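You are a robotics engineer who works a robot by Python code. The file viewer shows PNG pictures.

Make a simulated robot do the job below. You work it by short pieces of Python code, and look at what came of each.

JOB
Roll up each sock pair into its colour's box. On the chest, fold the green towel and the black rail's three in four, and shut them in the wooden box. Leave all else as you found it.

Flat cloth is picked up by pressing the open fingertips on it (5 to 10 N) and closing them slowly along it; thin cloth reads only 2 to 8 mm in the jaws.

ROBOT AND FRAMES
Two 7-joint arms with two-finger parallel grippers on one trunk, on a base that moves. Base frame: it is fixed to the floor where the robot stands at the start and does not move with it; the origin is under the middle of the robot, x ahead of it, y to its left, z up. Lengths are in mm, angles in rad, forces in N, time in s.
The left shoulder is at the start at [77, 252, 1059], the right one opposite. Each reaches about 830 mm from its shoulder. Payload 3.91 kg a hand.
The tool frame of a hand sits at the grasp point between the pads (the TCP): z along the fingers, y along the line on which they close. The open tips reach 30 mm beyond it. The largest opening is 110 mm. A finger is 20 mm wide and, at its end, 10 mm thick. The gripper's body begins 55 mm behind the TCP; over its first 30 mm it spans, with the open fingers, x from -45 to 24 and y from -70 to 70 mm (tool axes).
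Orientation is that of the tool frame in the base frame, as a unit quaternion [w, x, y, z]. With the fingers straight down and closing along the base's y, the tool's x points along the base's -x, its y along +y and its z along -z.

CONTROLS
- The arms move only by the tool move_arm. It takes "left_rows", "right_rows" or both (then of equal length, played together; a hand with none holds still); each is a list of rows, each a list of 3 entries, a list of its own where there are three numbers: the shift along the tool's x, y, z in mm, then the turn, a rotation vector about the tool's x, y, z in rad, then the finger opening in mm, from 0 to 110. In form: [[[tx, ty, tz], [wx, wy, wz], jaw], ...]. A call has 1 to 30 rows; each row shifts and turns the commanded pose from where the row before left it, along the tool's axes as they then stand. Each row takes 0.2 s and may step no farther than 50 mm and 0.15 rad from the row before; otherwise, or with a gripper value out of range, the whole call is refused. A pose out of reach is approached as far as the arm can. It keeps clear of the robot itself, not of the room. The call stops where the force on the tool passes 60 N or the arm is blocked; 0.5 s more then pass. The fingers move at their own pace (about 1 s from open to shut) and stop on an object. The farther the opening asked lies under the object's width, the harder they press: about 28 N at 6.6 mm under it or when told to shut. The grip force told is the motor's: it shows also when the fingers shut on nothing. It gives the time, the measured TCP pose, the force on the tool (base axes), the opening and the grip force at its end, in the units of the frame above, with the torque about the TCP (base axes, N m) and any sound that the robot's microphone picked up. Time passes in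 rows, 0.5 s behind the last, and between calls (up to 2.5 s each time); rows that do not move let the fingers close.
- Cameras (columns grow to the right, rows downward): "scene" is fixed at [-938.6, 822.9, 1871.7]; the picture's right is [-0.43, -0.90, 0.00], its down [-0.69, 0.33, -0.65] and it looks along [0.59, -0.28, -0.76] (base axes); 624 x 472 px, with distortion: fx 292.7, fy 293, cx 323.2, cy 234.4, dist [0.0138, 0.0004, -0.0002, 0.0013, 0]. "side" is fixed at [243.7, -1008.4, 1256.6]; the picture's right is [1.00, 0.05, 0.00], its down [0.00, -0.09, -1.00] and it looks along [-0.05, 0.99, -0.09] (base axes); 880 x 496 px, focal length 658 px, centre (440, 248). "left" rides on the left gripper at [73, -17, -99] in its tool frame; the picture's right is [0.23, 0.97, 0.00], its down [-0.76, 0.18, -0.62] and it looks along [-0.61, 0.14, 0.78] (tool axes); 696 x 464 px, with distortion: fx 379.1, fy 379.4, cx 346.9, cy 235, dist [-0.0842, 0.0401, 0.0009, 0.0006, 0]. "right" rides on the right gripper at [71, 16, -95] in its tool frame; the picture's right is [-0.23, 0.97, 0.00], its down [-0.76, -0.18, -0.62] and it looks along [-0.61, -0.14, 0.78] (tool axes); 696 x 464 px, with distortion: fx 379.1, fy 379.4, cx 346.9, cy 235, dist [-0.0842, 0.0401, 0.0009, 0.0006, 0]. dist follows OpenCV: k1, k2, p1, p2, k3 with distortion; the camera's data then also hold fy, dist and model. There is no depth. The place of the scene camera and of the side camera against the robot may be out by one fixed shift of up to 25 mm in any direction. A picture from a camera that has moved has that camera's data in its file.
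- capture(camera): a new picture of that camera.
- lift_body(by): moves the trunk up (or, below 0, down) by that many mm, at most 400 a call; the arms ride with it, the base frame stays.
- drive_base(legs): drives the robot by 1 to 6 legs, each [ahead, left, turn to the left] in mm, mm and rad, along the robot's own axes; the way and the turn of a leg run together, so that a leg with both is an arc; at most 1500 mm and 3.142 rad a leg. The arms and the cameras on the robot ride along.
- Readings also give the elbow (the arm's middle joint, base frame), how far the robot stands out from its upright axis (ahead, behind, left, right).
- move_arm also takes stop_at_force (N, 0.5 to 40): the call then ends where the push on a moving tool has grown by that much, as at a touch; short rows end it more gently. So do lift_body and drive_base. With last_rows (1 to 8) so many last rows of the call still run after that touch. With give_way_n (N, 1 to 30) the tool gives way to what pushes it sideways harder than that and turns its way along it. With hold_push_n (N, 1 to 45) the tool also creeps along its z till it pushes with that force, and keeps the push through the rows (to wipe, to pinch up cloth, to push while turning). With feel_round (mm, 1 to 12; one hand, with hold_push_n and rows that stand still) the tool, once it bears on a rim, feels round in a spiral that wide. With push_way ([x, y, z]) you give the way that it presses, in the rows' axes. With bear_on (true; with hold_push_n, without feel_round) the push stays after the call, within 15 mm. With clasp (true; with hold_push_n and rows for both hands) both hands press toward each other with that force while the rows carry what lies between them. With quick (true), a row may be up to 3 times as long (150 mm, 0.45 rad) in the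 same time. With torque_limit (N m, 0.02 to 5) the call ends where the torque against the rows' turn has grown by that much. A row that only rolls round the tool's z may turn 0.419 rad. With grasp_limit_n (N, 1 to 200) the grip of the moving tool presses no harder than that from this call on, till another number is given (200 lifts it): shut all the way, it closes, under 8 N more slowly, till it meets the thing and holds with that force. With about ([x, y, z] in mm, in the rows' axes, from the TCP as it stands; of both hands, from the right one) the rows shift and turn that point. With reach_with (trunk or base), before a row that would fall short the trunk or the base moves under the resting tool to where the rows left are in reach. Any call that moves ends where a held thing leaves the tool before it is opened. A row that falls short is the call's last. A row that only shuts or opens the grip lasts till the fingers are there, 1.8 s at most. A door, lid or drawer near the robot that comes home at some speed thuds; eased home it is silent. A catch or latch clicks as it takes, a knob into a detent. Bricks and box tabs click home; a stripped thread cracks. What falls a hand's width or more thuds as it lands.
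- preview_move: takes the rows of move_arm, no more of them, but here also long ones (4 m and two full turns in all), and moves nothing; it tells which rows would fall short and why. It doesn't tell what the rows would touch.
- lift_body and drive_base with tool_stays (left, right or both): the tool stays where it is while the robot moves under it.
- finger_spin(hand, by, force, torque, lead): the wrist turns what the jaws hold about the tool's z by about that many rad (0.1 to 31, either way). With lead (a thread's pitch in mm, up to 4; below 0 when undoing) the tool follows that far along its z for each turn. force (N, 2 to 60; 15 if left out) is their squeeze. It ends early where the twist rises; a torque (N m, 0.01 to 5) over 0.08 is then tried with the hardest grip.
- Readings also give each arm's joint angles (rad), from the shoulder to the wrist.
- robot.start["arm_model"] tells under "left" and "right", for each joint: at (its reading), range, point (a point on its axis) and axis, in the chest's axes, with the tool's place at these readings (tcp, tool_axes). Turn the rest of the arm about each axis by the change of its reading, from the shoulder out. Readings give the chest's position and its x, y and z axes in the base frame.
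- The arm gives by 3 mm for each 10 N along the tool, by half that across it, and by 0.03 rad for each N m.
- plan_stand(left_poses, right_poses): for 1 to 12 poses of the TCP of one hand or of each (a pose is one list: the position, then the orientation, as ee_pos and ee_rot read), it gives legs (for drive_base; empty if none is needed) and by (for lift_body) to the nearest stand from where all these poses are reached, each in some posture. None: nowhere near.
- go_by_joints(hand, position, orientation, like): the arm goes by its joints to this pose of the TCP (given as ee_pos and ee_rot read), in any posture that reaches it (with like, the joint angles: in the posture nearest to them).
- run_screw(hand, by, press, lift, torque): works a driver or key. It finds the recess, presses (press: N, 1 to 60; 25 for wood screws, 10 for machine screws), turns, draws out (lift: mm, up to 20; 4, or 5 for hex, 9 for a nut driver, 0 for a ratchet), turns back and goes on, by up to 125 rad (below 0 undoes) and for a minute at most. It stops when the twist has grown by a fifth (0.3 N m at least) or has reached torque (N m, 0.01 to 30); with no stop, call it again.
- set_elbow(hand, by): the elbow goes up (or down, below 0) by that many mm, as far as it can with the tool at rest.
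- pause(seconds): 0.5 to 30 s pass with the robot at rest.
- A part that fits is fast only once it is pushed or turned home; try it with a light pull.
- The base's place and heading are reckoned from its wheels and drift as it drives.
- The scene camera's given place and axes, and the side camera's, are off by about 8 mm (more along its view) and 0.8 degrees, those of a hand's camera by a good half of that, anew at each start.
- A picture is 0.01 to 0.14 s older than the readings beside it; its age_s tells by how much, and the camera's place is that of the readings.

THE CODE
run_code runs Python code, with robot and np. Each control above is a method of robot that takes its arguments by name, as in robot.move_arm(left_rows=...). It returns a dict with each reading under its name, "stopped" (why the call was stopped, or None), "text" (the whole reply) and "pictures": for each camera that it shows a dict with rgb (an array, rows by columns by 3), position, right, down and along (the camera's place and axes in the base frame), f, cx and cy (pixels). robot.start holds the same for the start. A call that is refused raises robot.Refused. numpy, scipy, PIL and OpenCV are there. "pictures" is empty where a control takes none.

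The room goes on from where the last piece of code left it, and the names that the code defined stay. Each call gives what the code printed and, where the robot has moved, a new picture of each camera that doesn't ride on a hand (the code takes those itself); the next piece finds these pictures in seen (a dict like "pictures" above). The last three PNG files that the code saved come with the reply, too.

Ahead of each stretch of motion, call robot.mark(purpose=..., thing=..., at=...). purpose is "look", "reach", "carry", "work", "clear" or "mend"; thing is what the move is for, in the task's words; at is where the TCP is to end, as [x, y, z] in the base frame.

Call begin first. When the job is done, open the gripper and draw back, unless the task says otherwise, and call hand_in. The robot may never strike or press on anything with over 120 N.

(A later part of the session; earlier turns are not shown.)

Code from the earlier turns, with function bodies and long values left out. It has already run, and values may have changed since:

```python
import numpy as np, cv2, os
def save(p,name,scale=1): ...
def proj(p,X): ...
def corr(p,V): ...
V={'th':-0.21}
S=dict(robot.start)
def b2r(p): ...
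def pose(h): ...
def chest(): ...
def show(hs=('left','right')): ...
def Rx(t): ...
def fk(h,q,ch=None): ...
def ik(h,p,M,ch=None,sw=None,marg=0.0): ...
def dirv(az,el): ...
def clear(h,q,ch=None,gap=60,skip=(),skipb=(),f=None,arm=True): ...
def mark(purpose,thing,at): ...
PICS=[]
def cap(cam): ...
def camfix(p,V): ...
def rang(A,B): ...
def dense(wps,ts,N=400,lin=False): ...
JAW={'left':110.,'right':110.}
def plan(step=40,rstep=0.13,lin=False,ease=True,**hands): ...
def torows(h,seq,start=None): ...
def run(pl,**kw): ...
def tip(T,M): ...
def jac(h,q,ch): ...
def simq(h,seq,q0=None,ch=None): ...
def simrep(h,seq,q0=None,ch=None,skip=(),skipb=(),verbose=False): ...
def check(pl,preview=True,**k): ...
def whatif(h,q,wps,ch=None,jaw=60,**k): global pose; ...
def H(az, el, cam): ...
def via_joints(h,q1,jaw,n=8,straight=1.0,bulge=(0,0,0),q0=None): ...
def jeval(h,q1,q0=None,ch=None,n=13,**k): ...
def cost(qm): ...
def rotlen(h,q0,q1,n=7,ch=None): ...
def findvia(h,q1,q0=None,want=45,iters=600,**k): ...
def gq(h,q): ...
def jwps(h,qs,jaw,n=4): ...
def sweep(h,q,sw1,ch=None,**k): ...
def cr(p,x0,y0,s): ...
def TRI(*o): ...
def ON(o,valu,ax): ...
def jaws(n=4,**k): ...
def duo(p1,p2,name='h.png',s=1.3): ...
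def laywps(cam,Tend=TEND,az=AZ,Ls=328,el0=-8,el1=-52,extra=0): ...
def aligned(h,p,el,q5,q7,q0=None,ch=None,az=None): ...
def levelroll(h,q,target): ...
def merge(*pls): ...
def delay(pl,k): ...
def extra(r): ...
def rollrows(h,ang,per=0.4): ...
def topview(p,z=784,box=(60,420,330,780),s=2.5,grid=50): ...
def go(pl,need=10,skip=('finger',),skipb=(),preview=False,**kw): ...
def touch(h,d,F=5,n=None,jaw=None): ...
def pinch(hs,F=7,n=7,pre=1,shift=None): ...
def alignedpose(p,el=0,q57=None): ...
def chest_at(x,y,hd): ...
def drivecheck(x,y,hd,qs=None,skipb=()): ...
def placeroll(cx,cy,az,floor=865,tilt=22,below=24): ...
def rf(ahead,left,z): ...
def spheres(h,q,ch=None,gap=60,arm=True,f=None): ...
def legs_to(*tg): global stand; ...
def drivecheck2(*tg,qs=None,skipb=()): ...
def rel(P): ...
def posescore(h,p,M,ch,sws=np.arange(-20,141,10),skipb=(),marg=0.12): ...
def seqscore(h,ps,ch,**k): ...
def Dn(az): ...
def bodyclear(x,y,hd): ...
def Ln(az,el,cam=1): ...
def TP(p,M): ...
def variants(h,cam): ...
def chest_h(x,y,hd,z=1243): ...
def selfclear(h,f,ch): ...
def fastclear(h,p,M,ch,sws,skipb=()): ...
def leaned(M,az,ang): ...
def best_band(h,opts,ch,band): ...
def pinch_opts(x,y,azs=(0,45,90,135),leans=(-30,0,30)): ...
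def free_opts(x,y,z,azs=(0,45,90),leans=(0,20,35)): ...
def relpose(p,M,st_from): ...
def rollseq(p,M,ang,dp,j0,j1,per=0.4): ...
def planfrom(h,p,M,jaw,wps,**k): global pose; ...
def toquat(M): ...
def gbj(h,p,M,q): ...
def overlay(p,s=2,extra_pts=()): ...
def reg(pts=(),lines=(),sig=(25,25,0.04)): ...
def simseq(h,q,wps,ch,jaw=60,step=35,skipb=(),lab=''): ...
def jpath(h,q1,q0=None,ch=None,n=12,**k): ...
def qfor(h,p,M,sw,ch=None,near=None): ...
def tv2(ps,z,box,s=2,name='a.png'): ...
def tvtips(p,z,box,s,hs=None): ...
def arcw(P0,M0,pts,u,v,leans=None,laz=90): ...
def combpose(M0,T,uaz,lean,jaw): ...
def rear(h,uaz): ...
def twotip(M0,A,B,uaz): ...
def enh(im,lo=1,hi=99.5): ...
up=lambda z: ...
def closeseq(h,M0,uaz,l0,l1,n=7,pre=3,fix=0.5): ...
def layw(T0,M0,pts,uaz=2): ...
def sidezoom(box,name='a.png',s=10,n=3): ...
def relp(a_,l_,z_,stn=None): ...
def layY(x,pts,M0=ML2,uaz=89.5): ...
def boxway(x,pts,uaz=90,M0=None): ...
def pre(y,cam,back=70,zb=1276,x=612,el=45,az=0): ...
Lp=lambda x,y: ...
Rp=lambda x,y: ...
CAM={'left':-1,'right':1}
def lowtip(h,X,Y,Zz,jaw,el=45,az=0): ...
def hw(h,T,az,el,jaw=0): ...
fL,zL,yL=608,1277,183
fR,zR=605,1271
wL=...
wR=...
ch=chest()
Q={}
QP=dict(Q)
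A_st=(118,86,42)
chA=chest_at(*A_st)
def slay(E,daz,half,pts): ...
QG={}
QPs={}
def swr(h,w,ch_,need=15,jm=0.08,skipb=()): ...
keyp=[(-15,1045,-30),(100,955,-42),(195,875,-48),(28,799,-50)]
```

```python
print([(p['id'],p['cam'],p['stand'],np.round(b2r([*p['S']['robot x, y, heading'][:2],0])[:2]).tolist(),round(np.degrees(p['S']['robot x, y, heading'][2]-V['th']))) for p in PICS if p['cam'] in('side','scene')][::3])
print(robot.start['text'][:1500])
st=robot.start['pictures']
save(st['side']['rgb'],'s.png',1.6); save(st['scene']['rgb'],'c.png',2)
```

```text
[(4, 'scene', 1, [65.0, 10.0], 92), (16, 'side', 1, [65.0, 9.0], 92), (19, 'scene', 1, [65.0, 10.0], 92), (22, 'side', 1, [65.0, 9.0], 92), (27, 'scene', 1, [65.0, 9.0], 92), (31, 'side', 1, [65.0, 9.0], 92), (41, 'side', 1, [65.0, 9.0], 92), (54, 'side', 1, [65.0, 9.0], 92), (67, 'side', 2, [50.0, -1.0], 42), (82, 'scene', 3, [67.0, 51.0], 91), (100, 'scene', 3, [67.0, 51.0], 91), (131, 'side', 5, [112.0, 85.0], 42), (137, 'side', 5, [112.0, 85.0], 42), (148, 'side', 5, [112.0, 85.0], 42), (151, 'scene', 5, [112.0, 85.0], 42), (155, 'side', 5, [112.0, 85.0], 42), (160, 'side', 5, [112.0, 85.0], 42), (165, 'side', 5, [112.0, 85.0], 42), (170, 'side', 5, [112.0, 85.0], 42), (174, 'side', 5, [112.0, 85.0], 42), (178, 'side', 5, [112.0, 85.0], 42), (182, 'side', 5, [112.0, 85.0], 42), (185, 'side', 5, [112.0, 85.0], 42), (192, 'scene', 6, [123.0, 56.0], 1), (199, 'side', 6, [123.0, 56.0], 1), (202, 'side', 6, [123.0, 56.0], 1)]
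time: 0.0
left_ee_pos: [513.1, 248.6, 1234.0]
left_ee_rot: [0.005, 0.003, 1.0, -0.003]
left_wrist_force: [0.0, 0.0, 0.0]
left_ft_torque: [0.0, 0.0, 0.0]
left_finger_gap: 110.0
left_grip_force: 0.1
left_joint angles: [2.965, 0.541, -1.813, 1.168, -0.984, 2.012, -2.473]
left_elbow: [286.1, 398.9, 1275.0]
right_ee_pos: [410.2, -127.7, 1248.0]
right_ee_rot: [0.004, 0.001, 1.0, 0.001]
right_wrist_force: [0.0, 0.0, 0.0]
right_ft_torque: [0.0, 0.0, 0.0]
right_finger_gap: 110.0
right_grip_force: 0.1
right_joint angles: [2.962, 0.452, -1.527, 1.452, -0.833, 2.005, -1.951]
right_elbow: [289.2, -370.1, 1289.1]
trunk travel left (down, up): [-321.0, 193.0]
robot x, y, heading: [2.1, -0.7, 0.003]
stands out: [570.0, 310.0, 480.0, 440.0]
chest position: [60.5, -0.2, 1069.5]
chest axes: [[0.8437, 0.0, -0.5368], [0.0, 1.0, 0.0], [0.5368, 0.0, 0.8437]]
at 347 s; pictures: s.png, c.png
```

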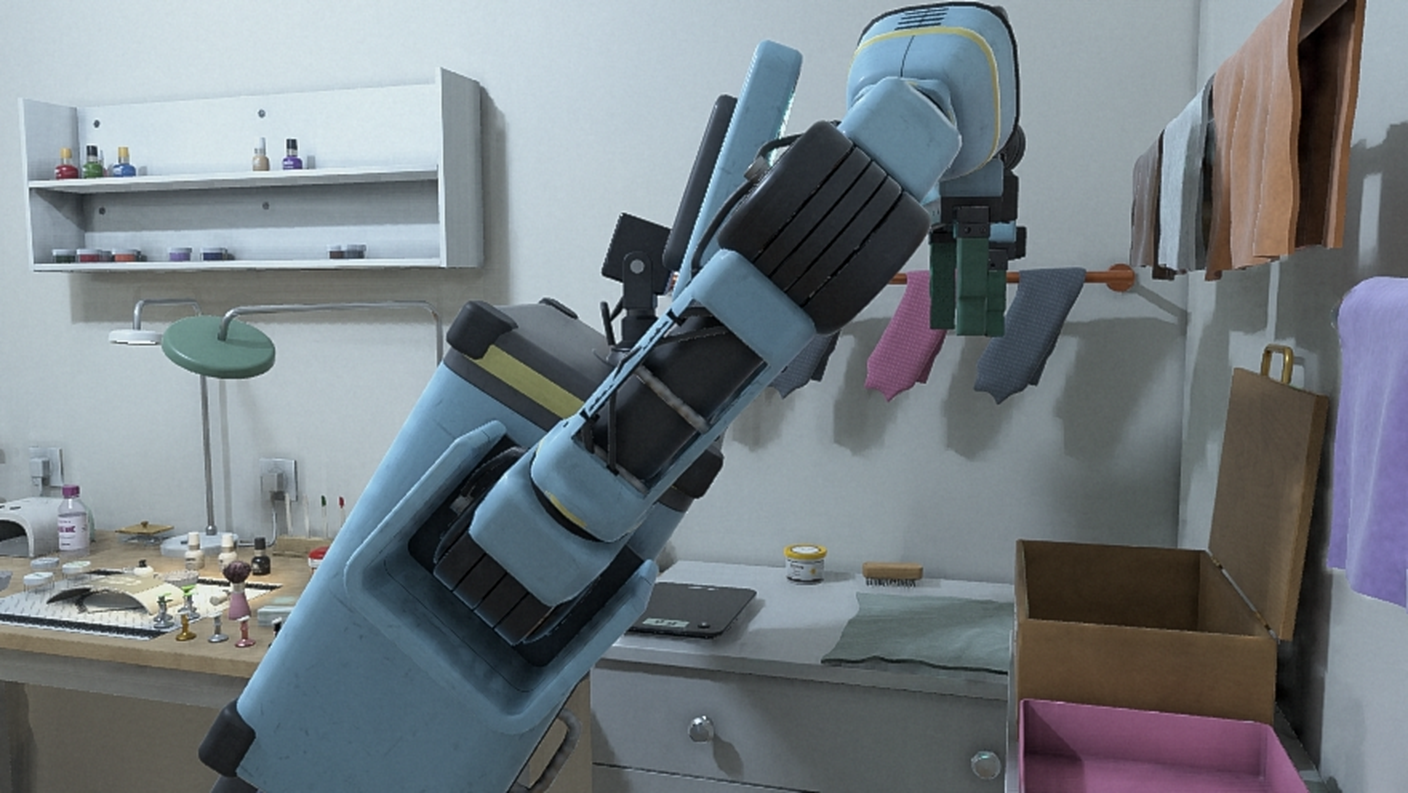

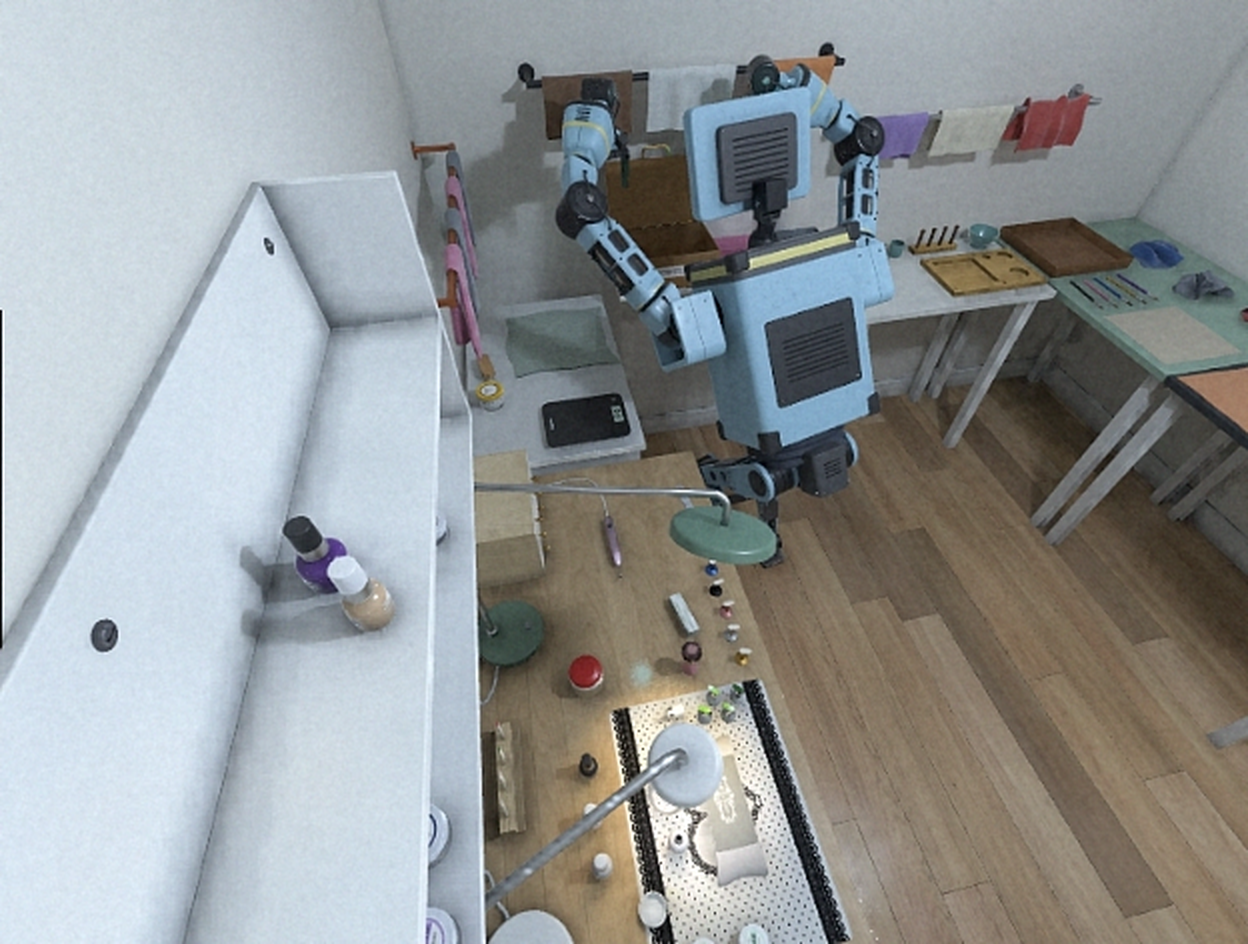

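```python
mark('reach','white towel',wL[-1][0])
pl=plan(step=14,left=wL,right=wR)
r=go(pl,need=10,skipb=('btow',)); show()
pl_,pr_=cap('left'),cap('right'); duo(pl_,pr_,'h.png',1.3)
sidezoom((660,60,860,260),'a.png',5)
```

```text
left 9 rows, clear ((91, 'body', 'lid'), 7) short [] sw 79
right 9 rows, clear ((94, 'body', 'lid'), 7) short [] sw 73
   >> ["left joints allow a turn about the tool's z of: [3.491, -3.491]", "right joints allow a turn about the tool's z of: [3.316, -3.142]", 'stops so far: 1']
t 349.3 stopped None stand [123.  56.] 2.6 chest [ 124.5   57.8 1243.6] trunk [-492.0, 22.0]
left [ 588.4  183.3 1291.1] z [0.71, -0.01, 0.71] y [-0.71, 0.01, 0.71] gap 43.3 grip 0.0 F [-0.1 -0.4 -0.1] 
   q [1.44, 0.61, -1.46, 2.16, -1.08, -1.45, 0.01] elbow [ 398.6  487.7 1141.9]
right [ 586.     5.  1286.1] z [0.71, 0.0, 0.71] y [0.71, -0.0, -0.71] gap 43.7 grip 0.1 F [-0.1 -0.7  1.7] 
   q [1.36, 0.46, -1.42, 2.12, -1.14, -1.51, -0.17] elbow [ 445.2 -301.2 1113.9]
at 350 s; pictures: scene, side, h.png, a.png
```

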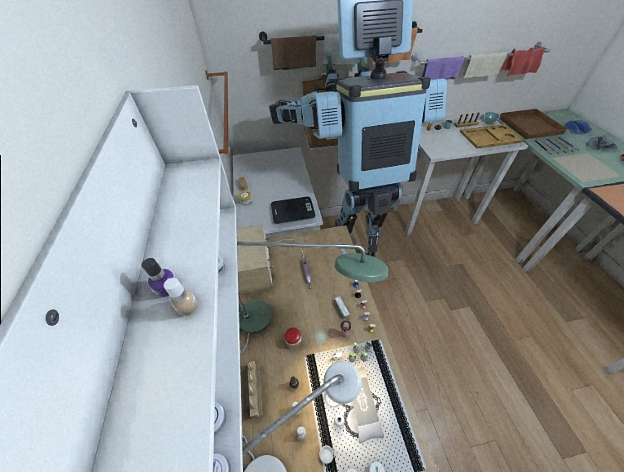

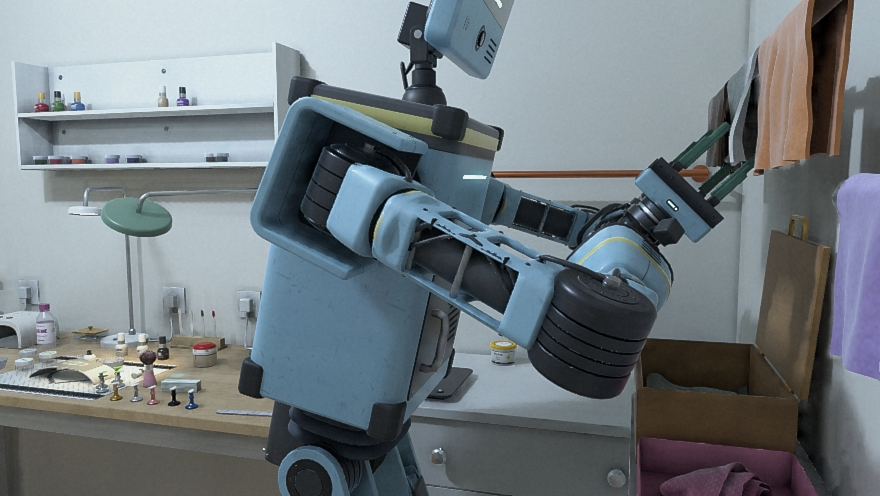

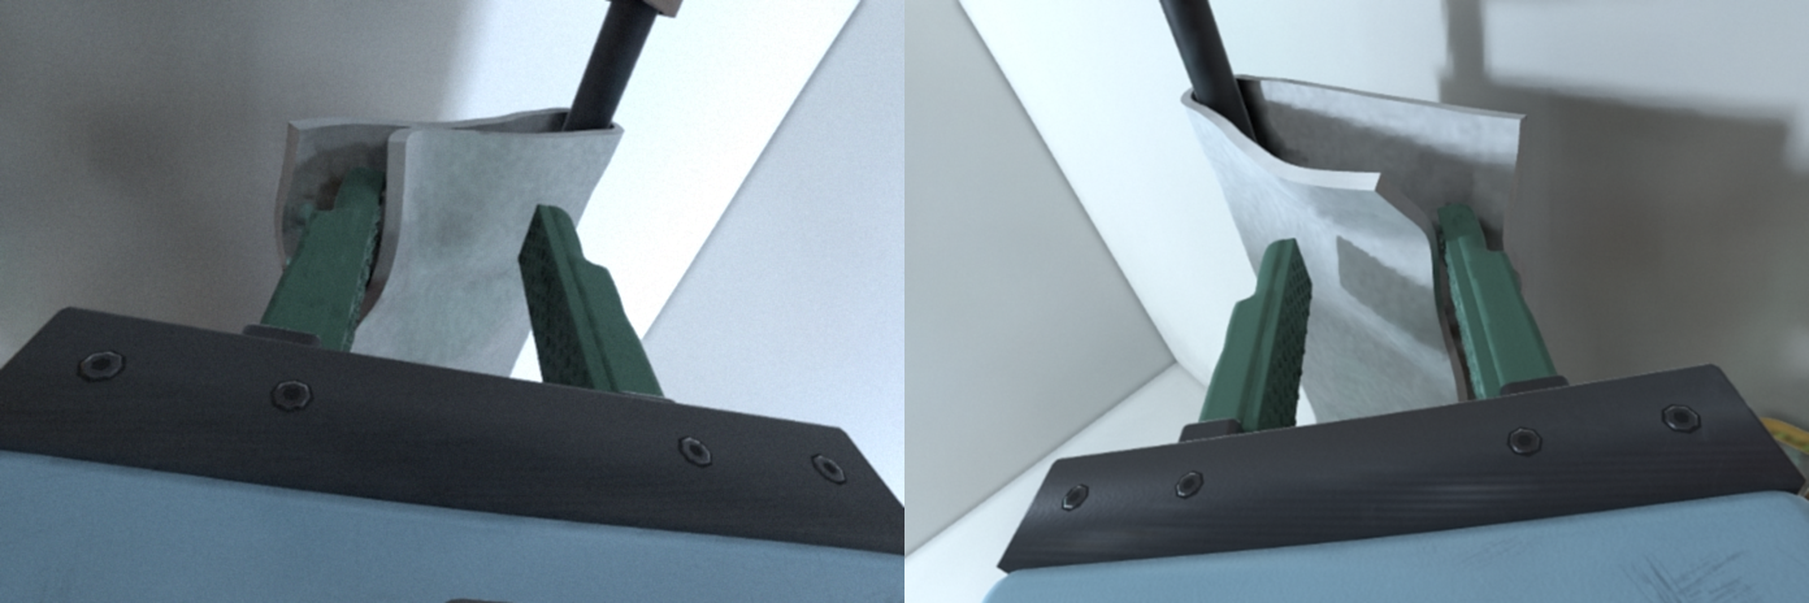

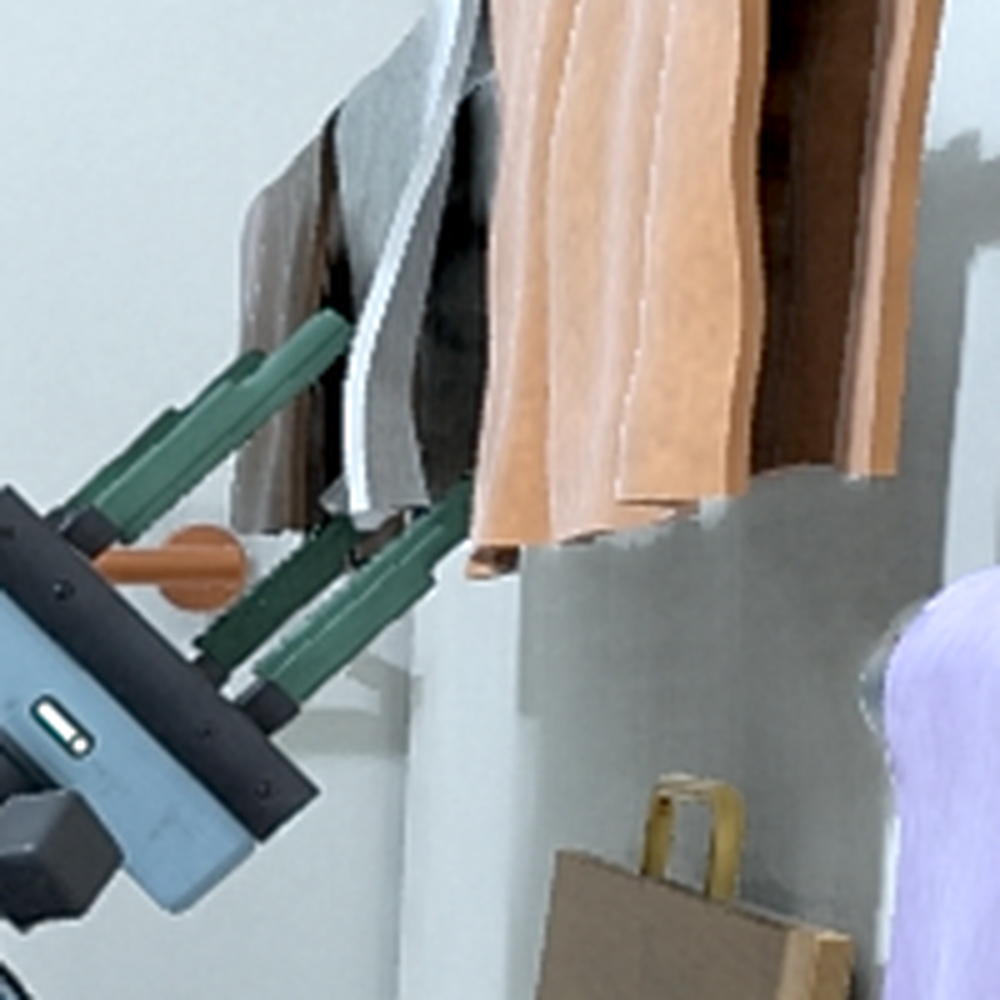

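```python
def closeflap(h,ds,dn,rise=9):
    p,M=pose(h); n=dirv(np.degrees(np.arctan2(M[1,2],M[0,2])),np.degrees(np.arcsin(M[2,2]))+90); j0=JAW[h]; s_=M[:,2]
    Lc=p+30*s_-n*j0/2; seq=[]
    for t in (0.5,1): seq.append((Lc+s_*ds*t-n*dn*min(1,t*1.6)-30*s_+n*j0/2,M,j0))
    L1=Lc+s_*ds-n*dn
    for t in (0.2,0.4,0.6,0.8,1,1):
        j=j0*(1-t); Lt=L1+t*(n*(rise+dn)); seq.append((Lt-30*s_+n*max(j,3)/2,M,j))
    return seq
mark('reach','white towel',pose('left')[0])
r=go({'left':closeflap('left',5,2),'right':closeflap('right',10,5)},skipb=('btow',)); show()
pl_,pr_=cap('left'),cap('right'); duo(pl_,pr_,'h.png',1.3)
sidezoom((660,60,860,260),'a.png',5)
```

```text
left 8 rows, clear ((80, 'body', 'lid'), 5) short [] sw 79
right 8 rows, clear ((79, 'body', 'lid'), 5) short [] sw 73
   >> ["left joints allow a turn about the tool's z of: [3.491, -3.142]", "right joints allow a turn about the tool's z of: [3.316, -3.142]", 'stops so far: 1']
t 351.7 stopped None stand [123.  56.] 2.6 chest [ 124.3   57.7 1243.9] trunk [-492.0, 22.0]
left [ 599.9  183.2 1286.4] z [0.71, -0.01, 0.71] y [-0.71, 0.01, 0.71] gap 3.5 grip 17.0 F [-0.2 -0.3  0. ] 
   q [1.43, 0.6, -1.46, 2.12, -1.09, -1.43, 0.05] elbow [ 399.3  485.9 1140. ]
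right [ 600.8    5.8 1284.9] z [0.71, -0.0, 0.71] y [0.71, -0.0, -0.71] gap 10.5 grip 26.1 F [ 0.2 -0.3  1.8] 
   q [1.38, 0.46, -1.42, 2.06, -1.13, -1.49, -0.12] elbow [ 447.  -300.6 1118.8]
at 352 s; pictures: scene, side, h.png, a.png
```

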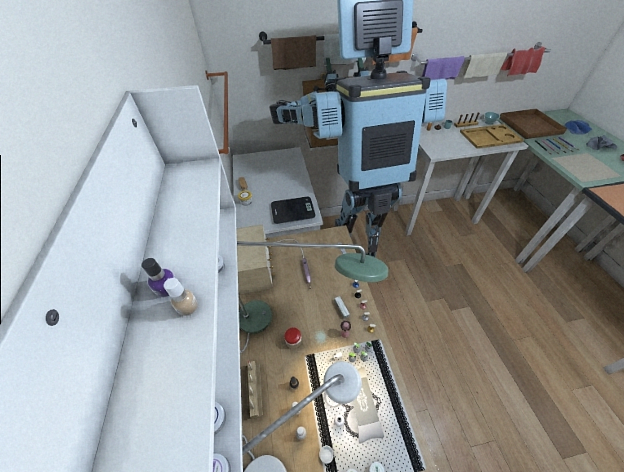

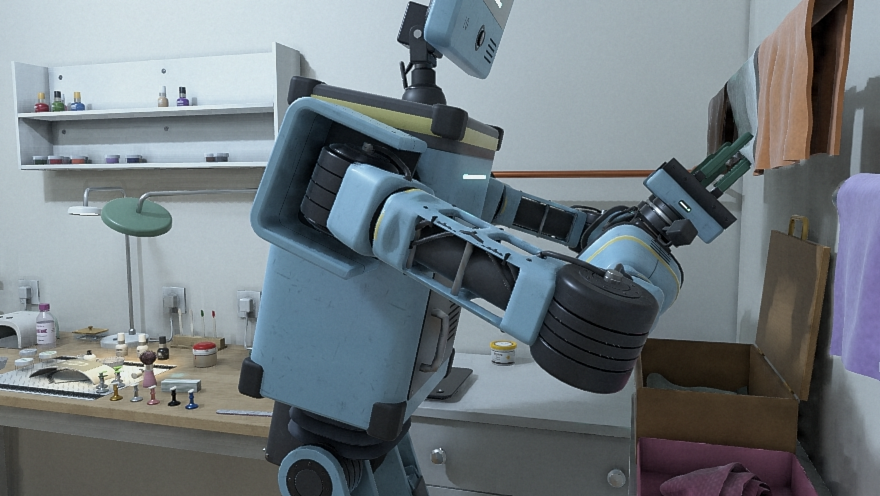

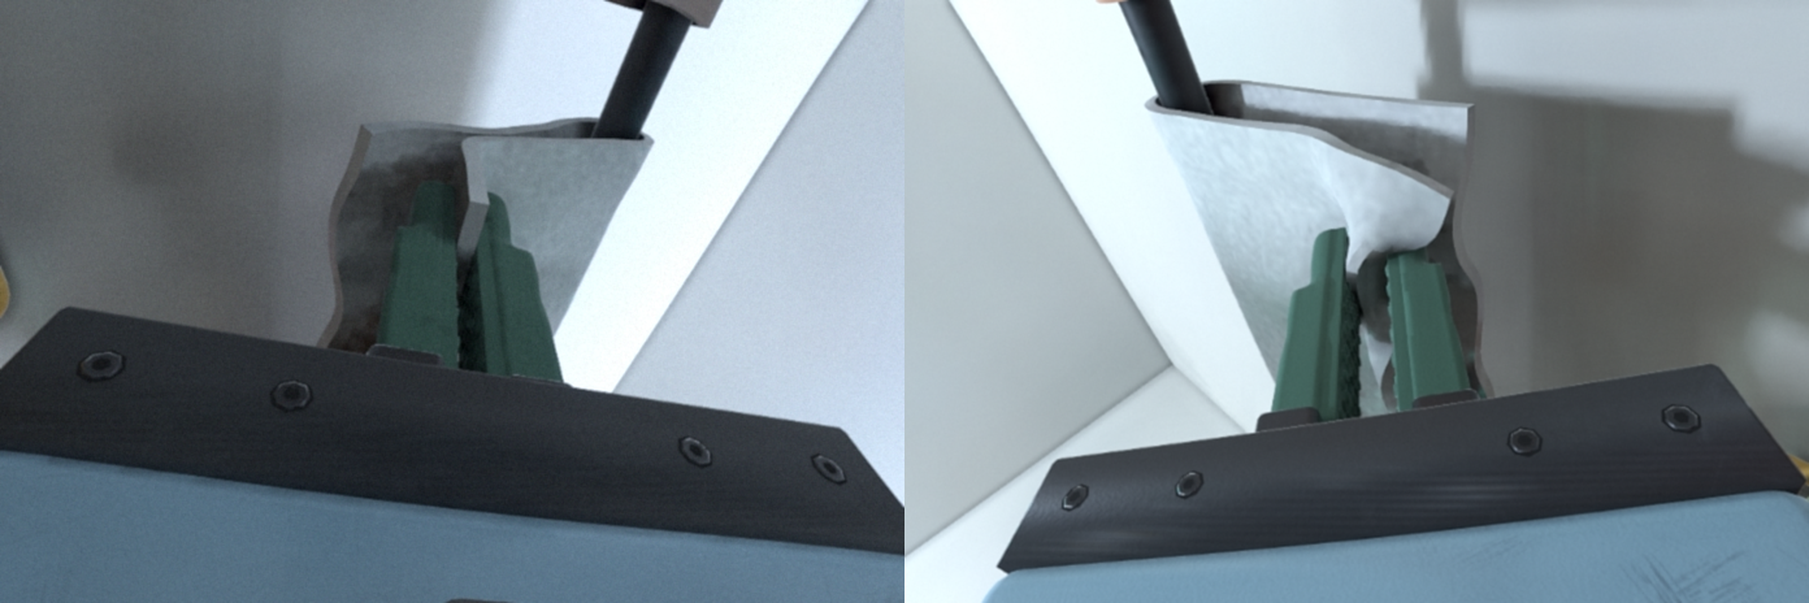

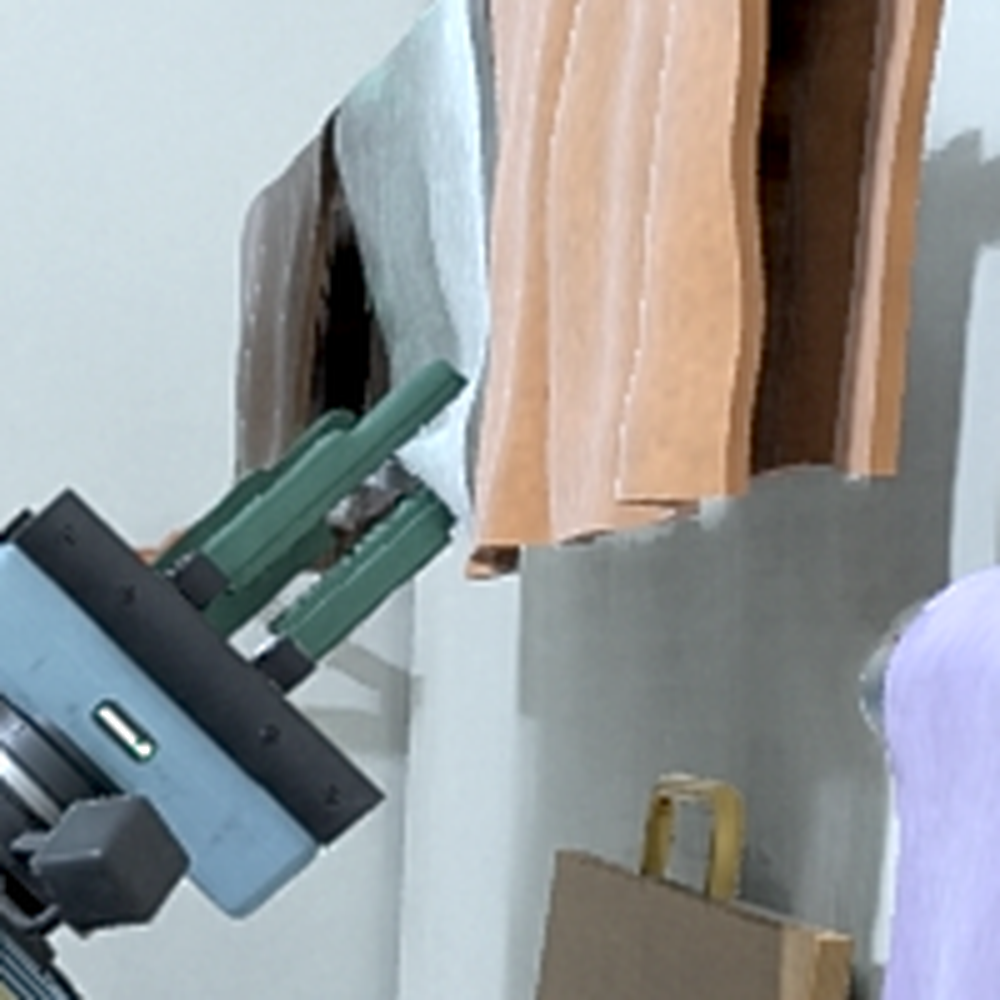

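```python
mark('mend','white towel',pose('right')[0]+[0,0,-10])
w=[lowtip('right',630,8,1288,26),lowtip('right',626,10,1270,46)]
r=go(plan(step=10,right=w),skipb=('btow',)); show(['right'])
pr_=cap('right'); save(pr_['rgb'][20:330,200:560],'h.png',3)
sidezoom((660,60,860,260),'a.png',5)
```

```text
right 4 rows, clear ((79, 'body', 'lid'), 0) short [] sw 73
   >> ["right joints allow a turn about the tool's z of: [3.142, -3.142]", 'stops so far: 1']
t 353.4 stopped None stand [123.  56.] 2.6 chest [ 124.3   57.6 1243.9] trunk [-492.0, 22.0]
right [ 588.7    9.7 1264.9] z [0.71, 0.0, 0.7] y [0.7, 0.01, -0.71] gap 45.6 grip 0.1 F [ 0.5 -0.5  1.8] 
   q [1.33, 0.45, -1.44, 2.08, -1.18, -1.52, -0.12] elbow [ 442.1 -297.9 1105. ]
at 355 s; pictures: scene, side, h.png, a.png
```

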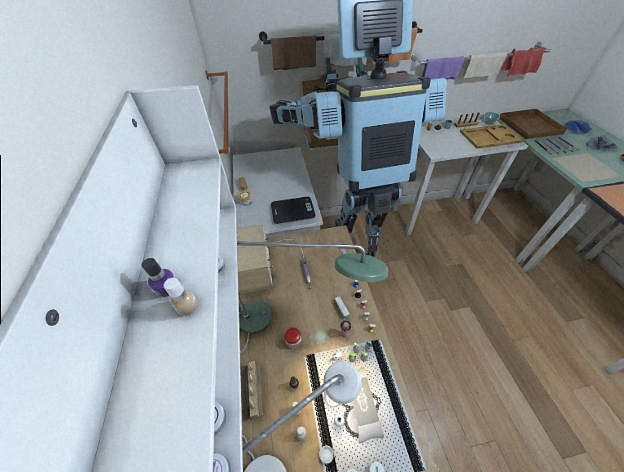

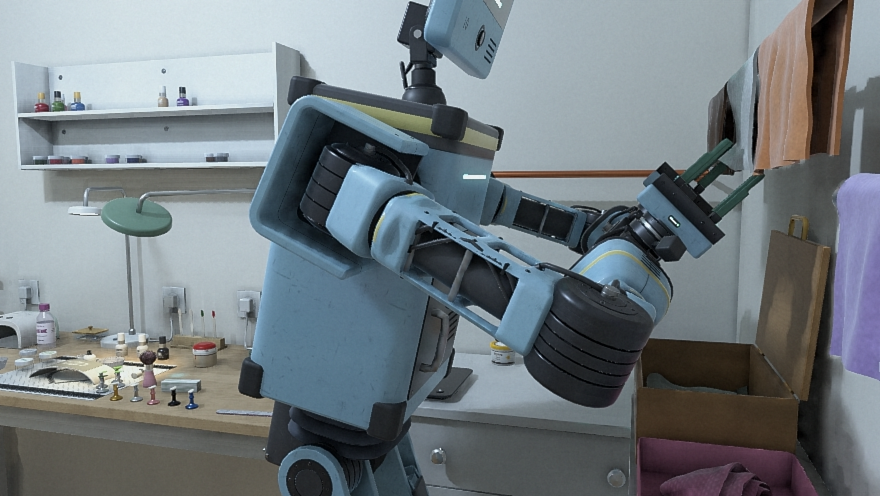

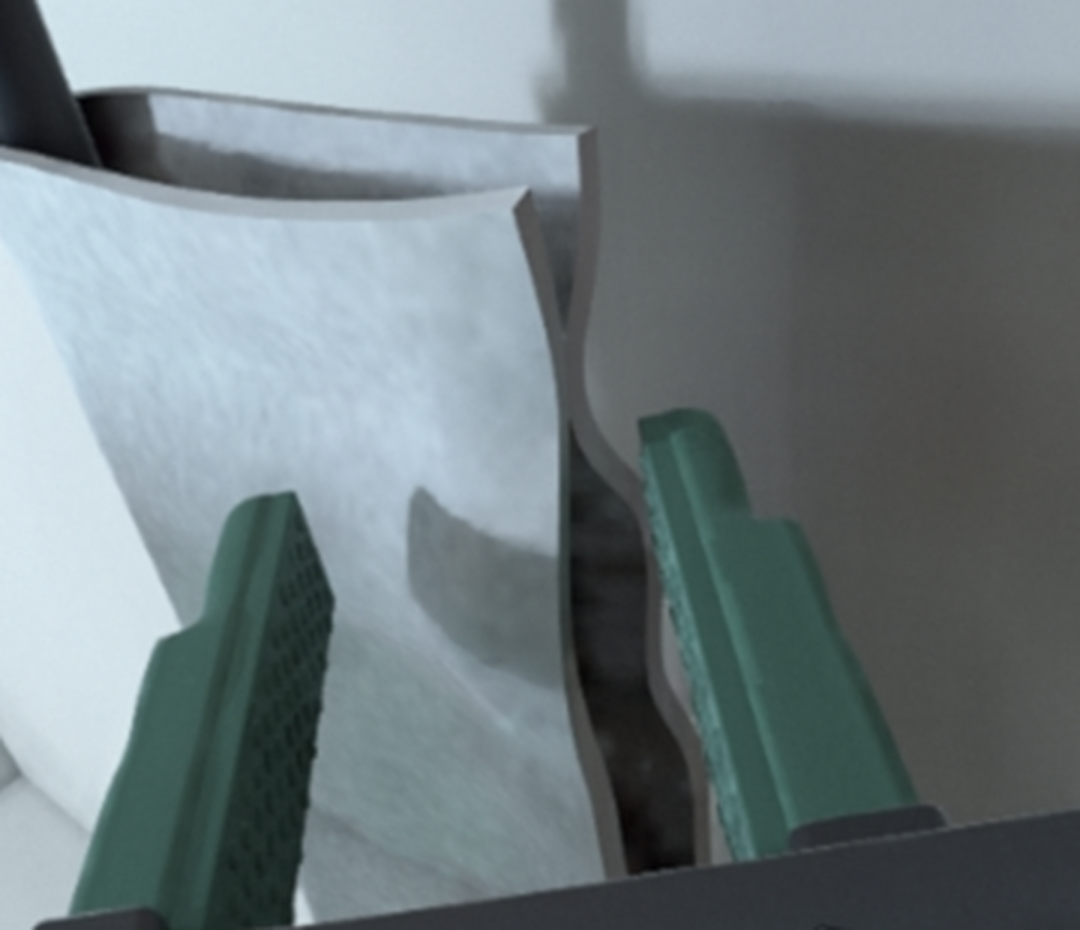

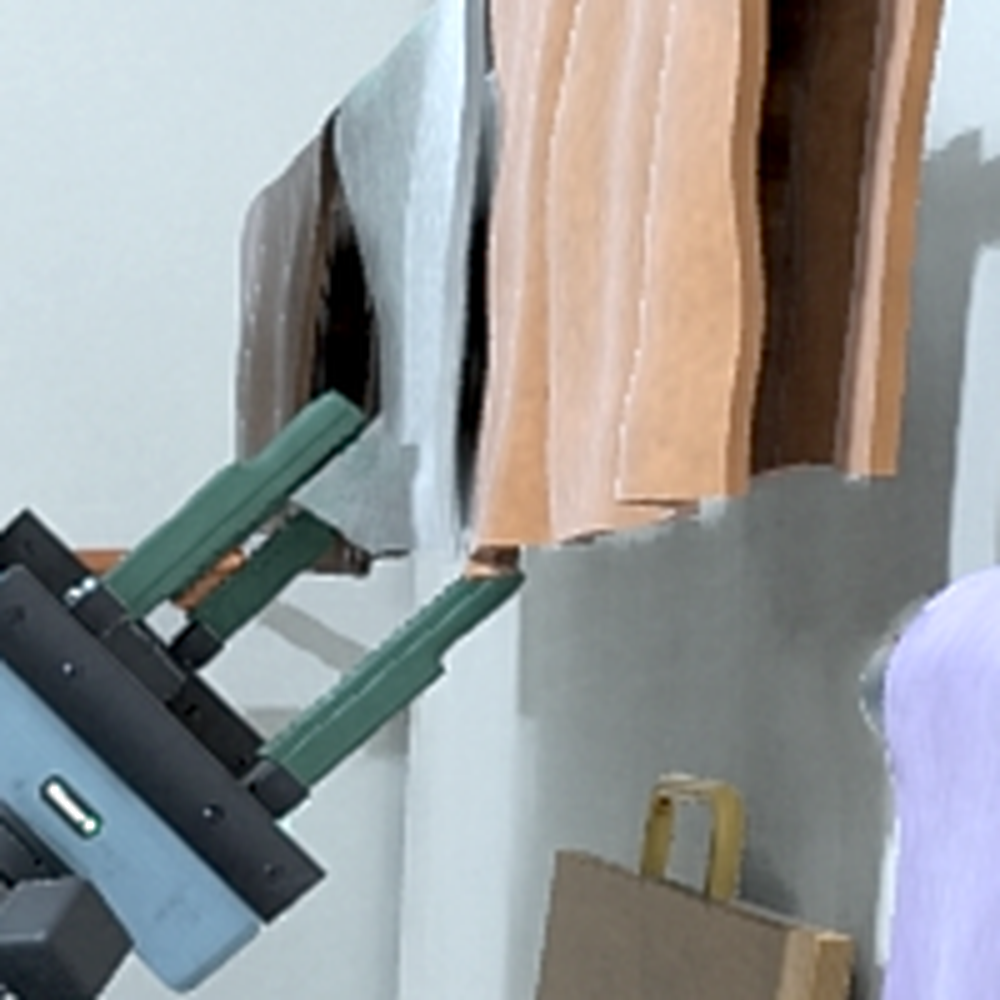

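```python
Rp=lambda x,y:(pr_,200+(x+.5)/3-.5,20+(y+.5)/3-.5)
for zz in (1270,1275):
    print('R front',[ON(Rp(*q_),zz,2)[:2].round().tolist() for q_ in [(522,200),(545,280),(562,360),(566,440),(565,540),(568,640),(590,760),(612,860)]])
    print('R back',[ON(Rp(*q_),zz,2)[:2].round().tolist() for q_ in [(587,132),(590,220),(576,330),(580,410),(610,465),(645,520),(652,660),(700,770)]])
c=corr(pr_,V); p,M=pose('right'); n=dirv(0,135)
print('lower tip near/far corner px',[(proj(c,p+30*M[:,2]-n*45.6/2+[0,dy,0])[0]-[200,20])*3 for dy in(-10,10)], 'upper',[(proj(c,p+30*M[:,2]+n*45.6/2+[0,dy,0])[0]-[200,20])*3 for dy in(-10,10)])
```

```text
R front [[616.0, -34.0], [617.0, -24.0], [617.0, -14.0], [615.0, -4.0], [611.0, 9.0], [608.0, 23.0], [606.0, 45.0], [606.0, 67.0]]
R back [[627.0, -37.0], [625.0, -27.0], [620.0, -16.0], [618.0, -6.0], [621.0, 3.0], [626.0, 15.0], [623.0, 38.0], [630.0, 68.0]]
R front [[620.0, -31.0], [621.0, -21.0], [622.0, -11.0], [619.0, -0.0], [615.0, 13.0], [612.0, 28.0], [611.0, 52.0], [611.0, 75.0]]
R back [[633.0, -35.0], [631.0, -25.0], [625.0, -13.0], [623.0, -3.0], [627.0, 8.0], [632.0, 20.0], [628.0, 44.0], [635.0, 76.0]]
lower tip near/far corner px [array([629. , 420.6]), array([649.9, 545.9])] upper [array([292.3, 493.3]), array([336.5, 608.2])]
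at 355 s; pictures: none, as the robot has not moved
```

```python
w=[lowtip('right',620,26,1268,46),lowtip('right',622,27,1279,46),lowtip('right',633,24,1287,48),lowtip('right',640,-4,1291,50)]
r=go(plan(step=10,right=w),skipb=('btow',)); show(['right'])
pr_=cap('right'); save(pr_['rgb'][20:330,200:560],'h.png',3)
sidezoom((660,60,860,260),'a.png',5)
```

```text
right 9 rows, clear ((79, 'body', 'lid'), 7) short [] sw 73
   >> ["right joints allow a turn about the tool's z of: [3.316, -3.142]", 'stops so far: 1']
t 357.0 stopped None stand [123.  56.] 2.6 chest [ 123.9   57.4 1243.8] trunk [-492.0, 22.0]
right [ 601.2   -3.8 1288. ] z [0.7, -0.0, 0.71] y [0.71, -0.0, -0.7] gap 48.8 grip 0.2 F [ 0.2 -0.3  1.8] 
   q [1.37, 0.48, -1.4, 2.08, -1.13, -1.48, -0.11] elbow [ 443.  -309.1 1117.8]
at 358 s; pictures: scene, side, h.png, a.png
```

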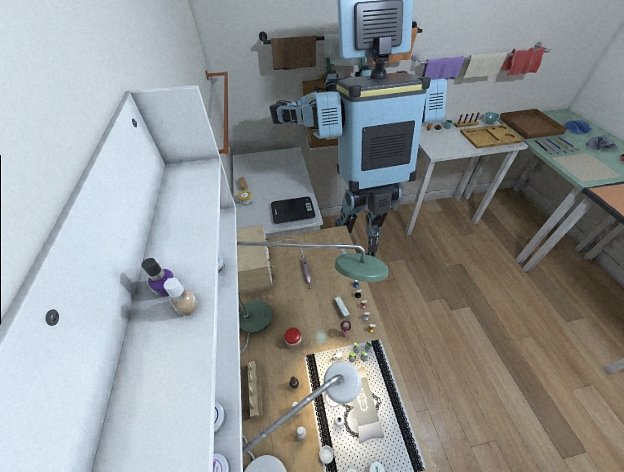

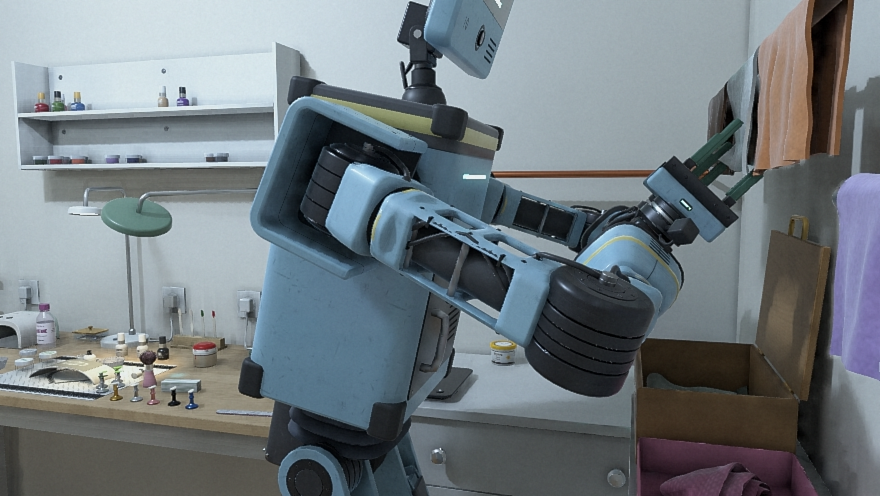

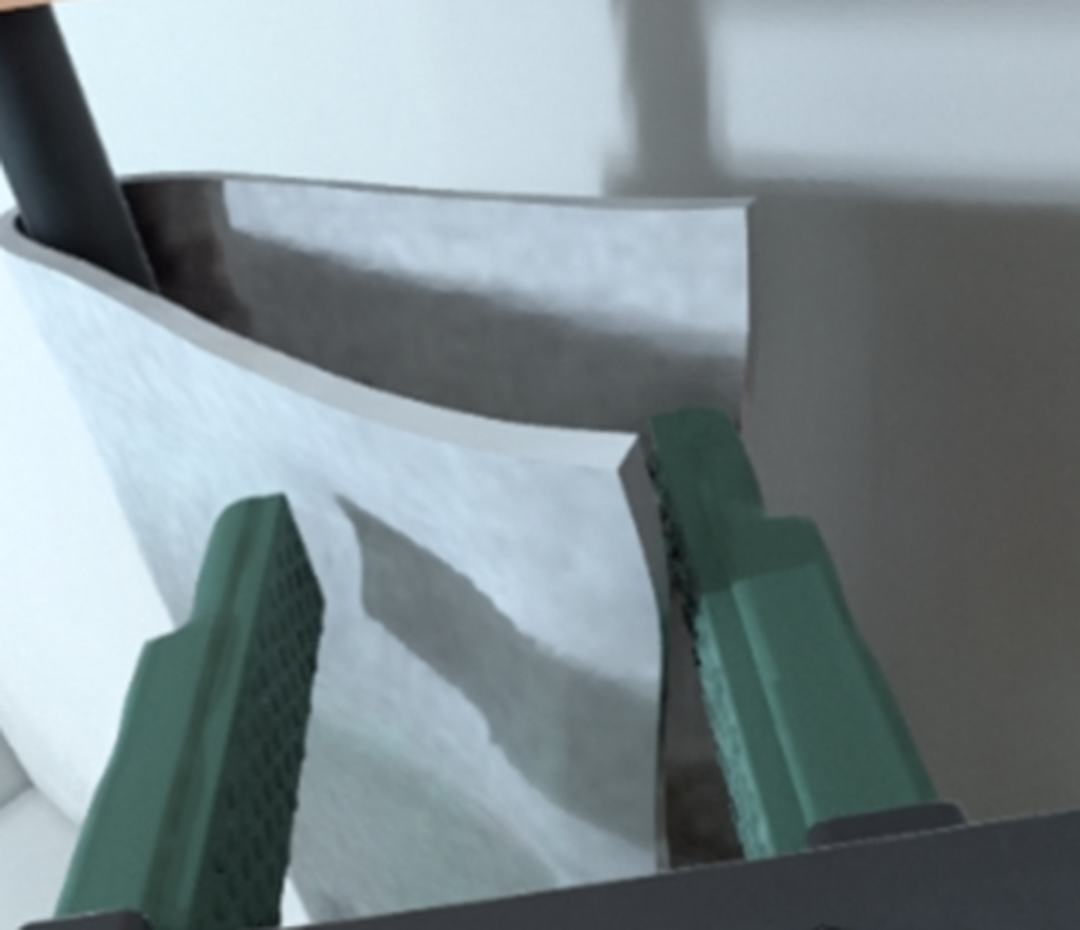

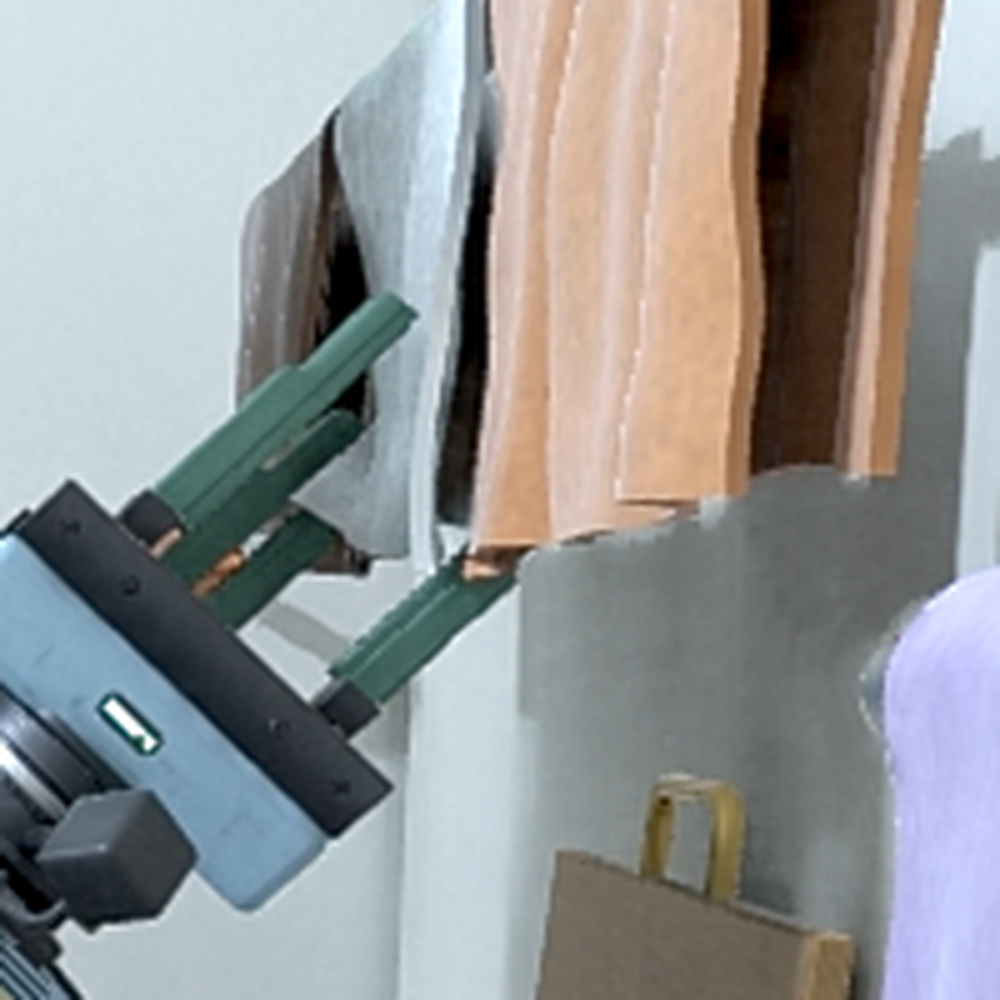

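```python
r=go({'right':closeflap('right',0,0,rise=9)[2:]},skipb=('btow',)); show()
pl_,pr_=cap('left'),cap('right'); duo(pl_,pr_,'h.png',1.3)
```

```text
right 6 rows, clear ((67, 'body', 'lid'), 4) short [] sw 73
   >> ["right joints allow a turn about the tool's z of: [3.142, -3.316]", 'stops so far: 1']
t 359.4 stopped None stand [123.  56.] 2.6 chest [ 123.8   57.6 1244. ] trunk [-492.0, 22.0]
left [ 599.9  183.2 1286.4] z [0.71, -0.01, 0.71] y [-0.71, 0.01, 0.71] gap 3.5 grip 16.8 F [-0.1 -0.2  0. ] 
   q [1.43, 0.6, -1.46, 2.12, -1.09, -1.43, 0.05] elbow [ 399.3  485.9 1140. ]
right [ 611.3   -3.5 1277.1] z [0.71, -0.0, 0.71] y [0.71, -0.0, -0.71] gap 3.1 grip 28.2 F [ 0.2 -0.3  1.9] 
   q [1.37, 0.48, -1.42, 2.04, -1.14, -1.48, -0.07] elbow [ 443.  -308.9 1116.9]
at 360 s; pictures: scene, side, h.png
```

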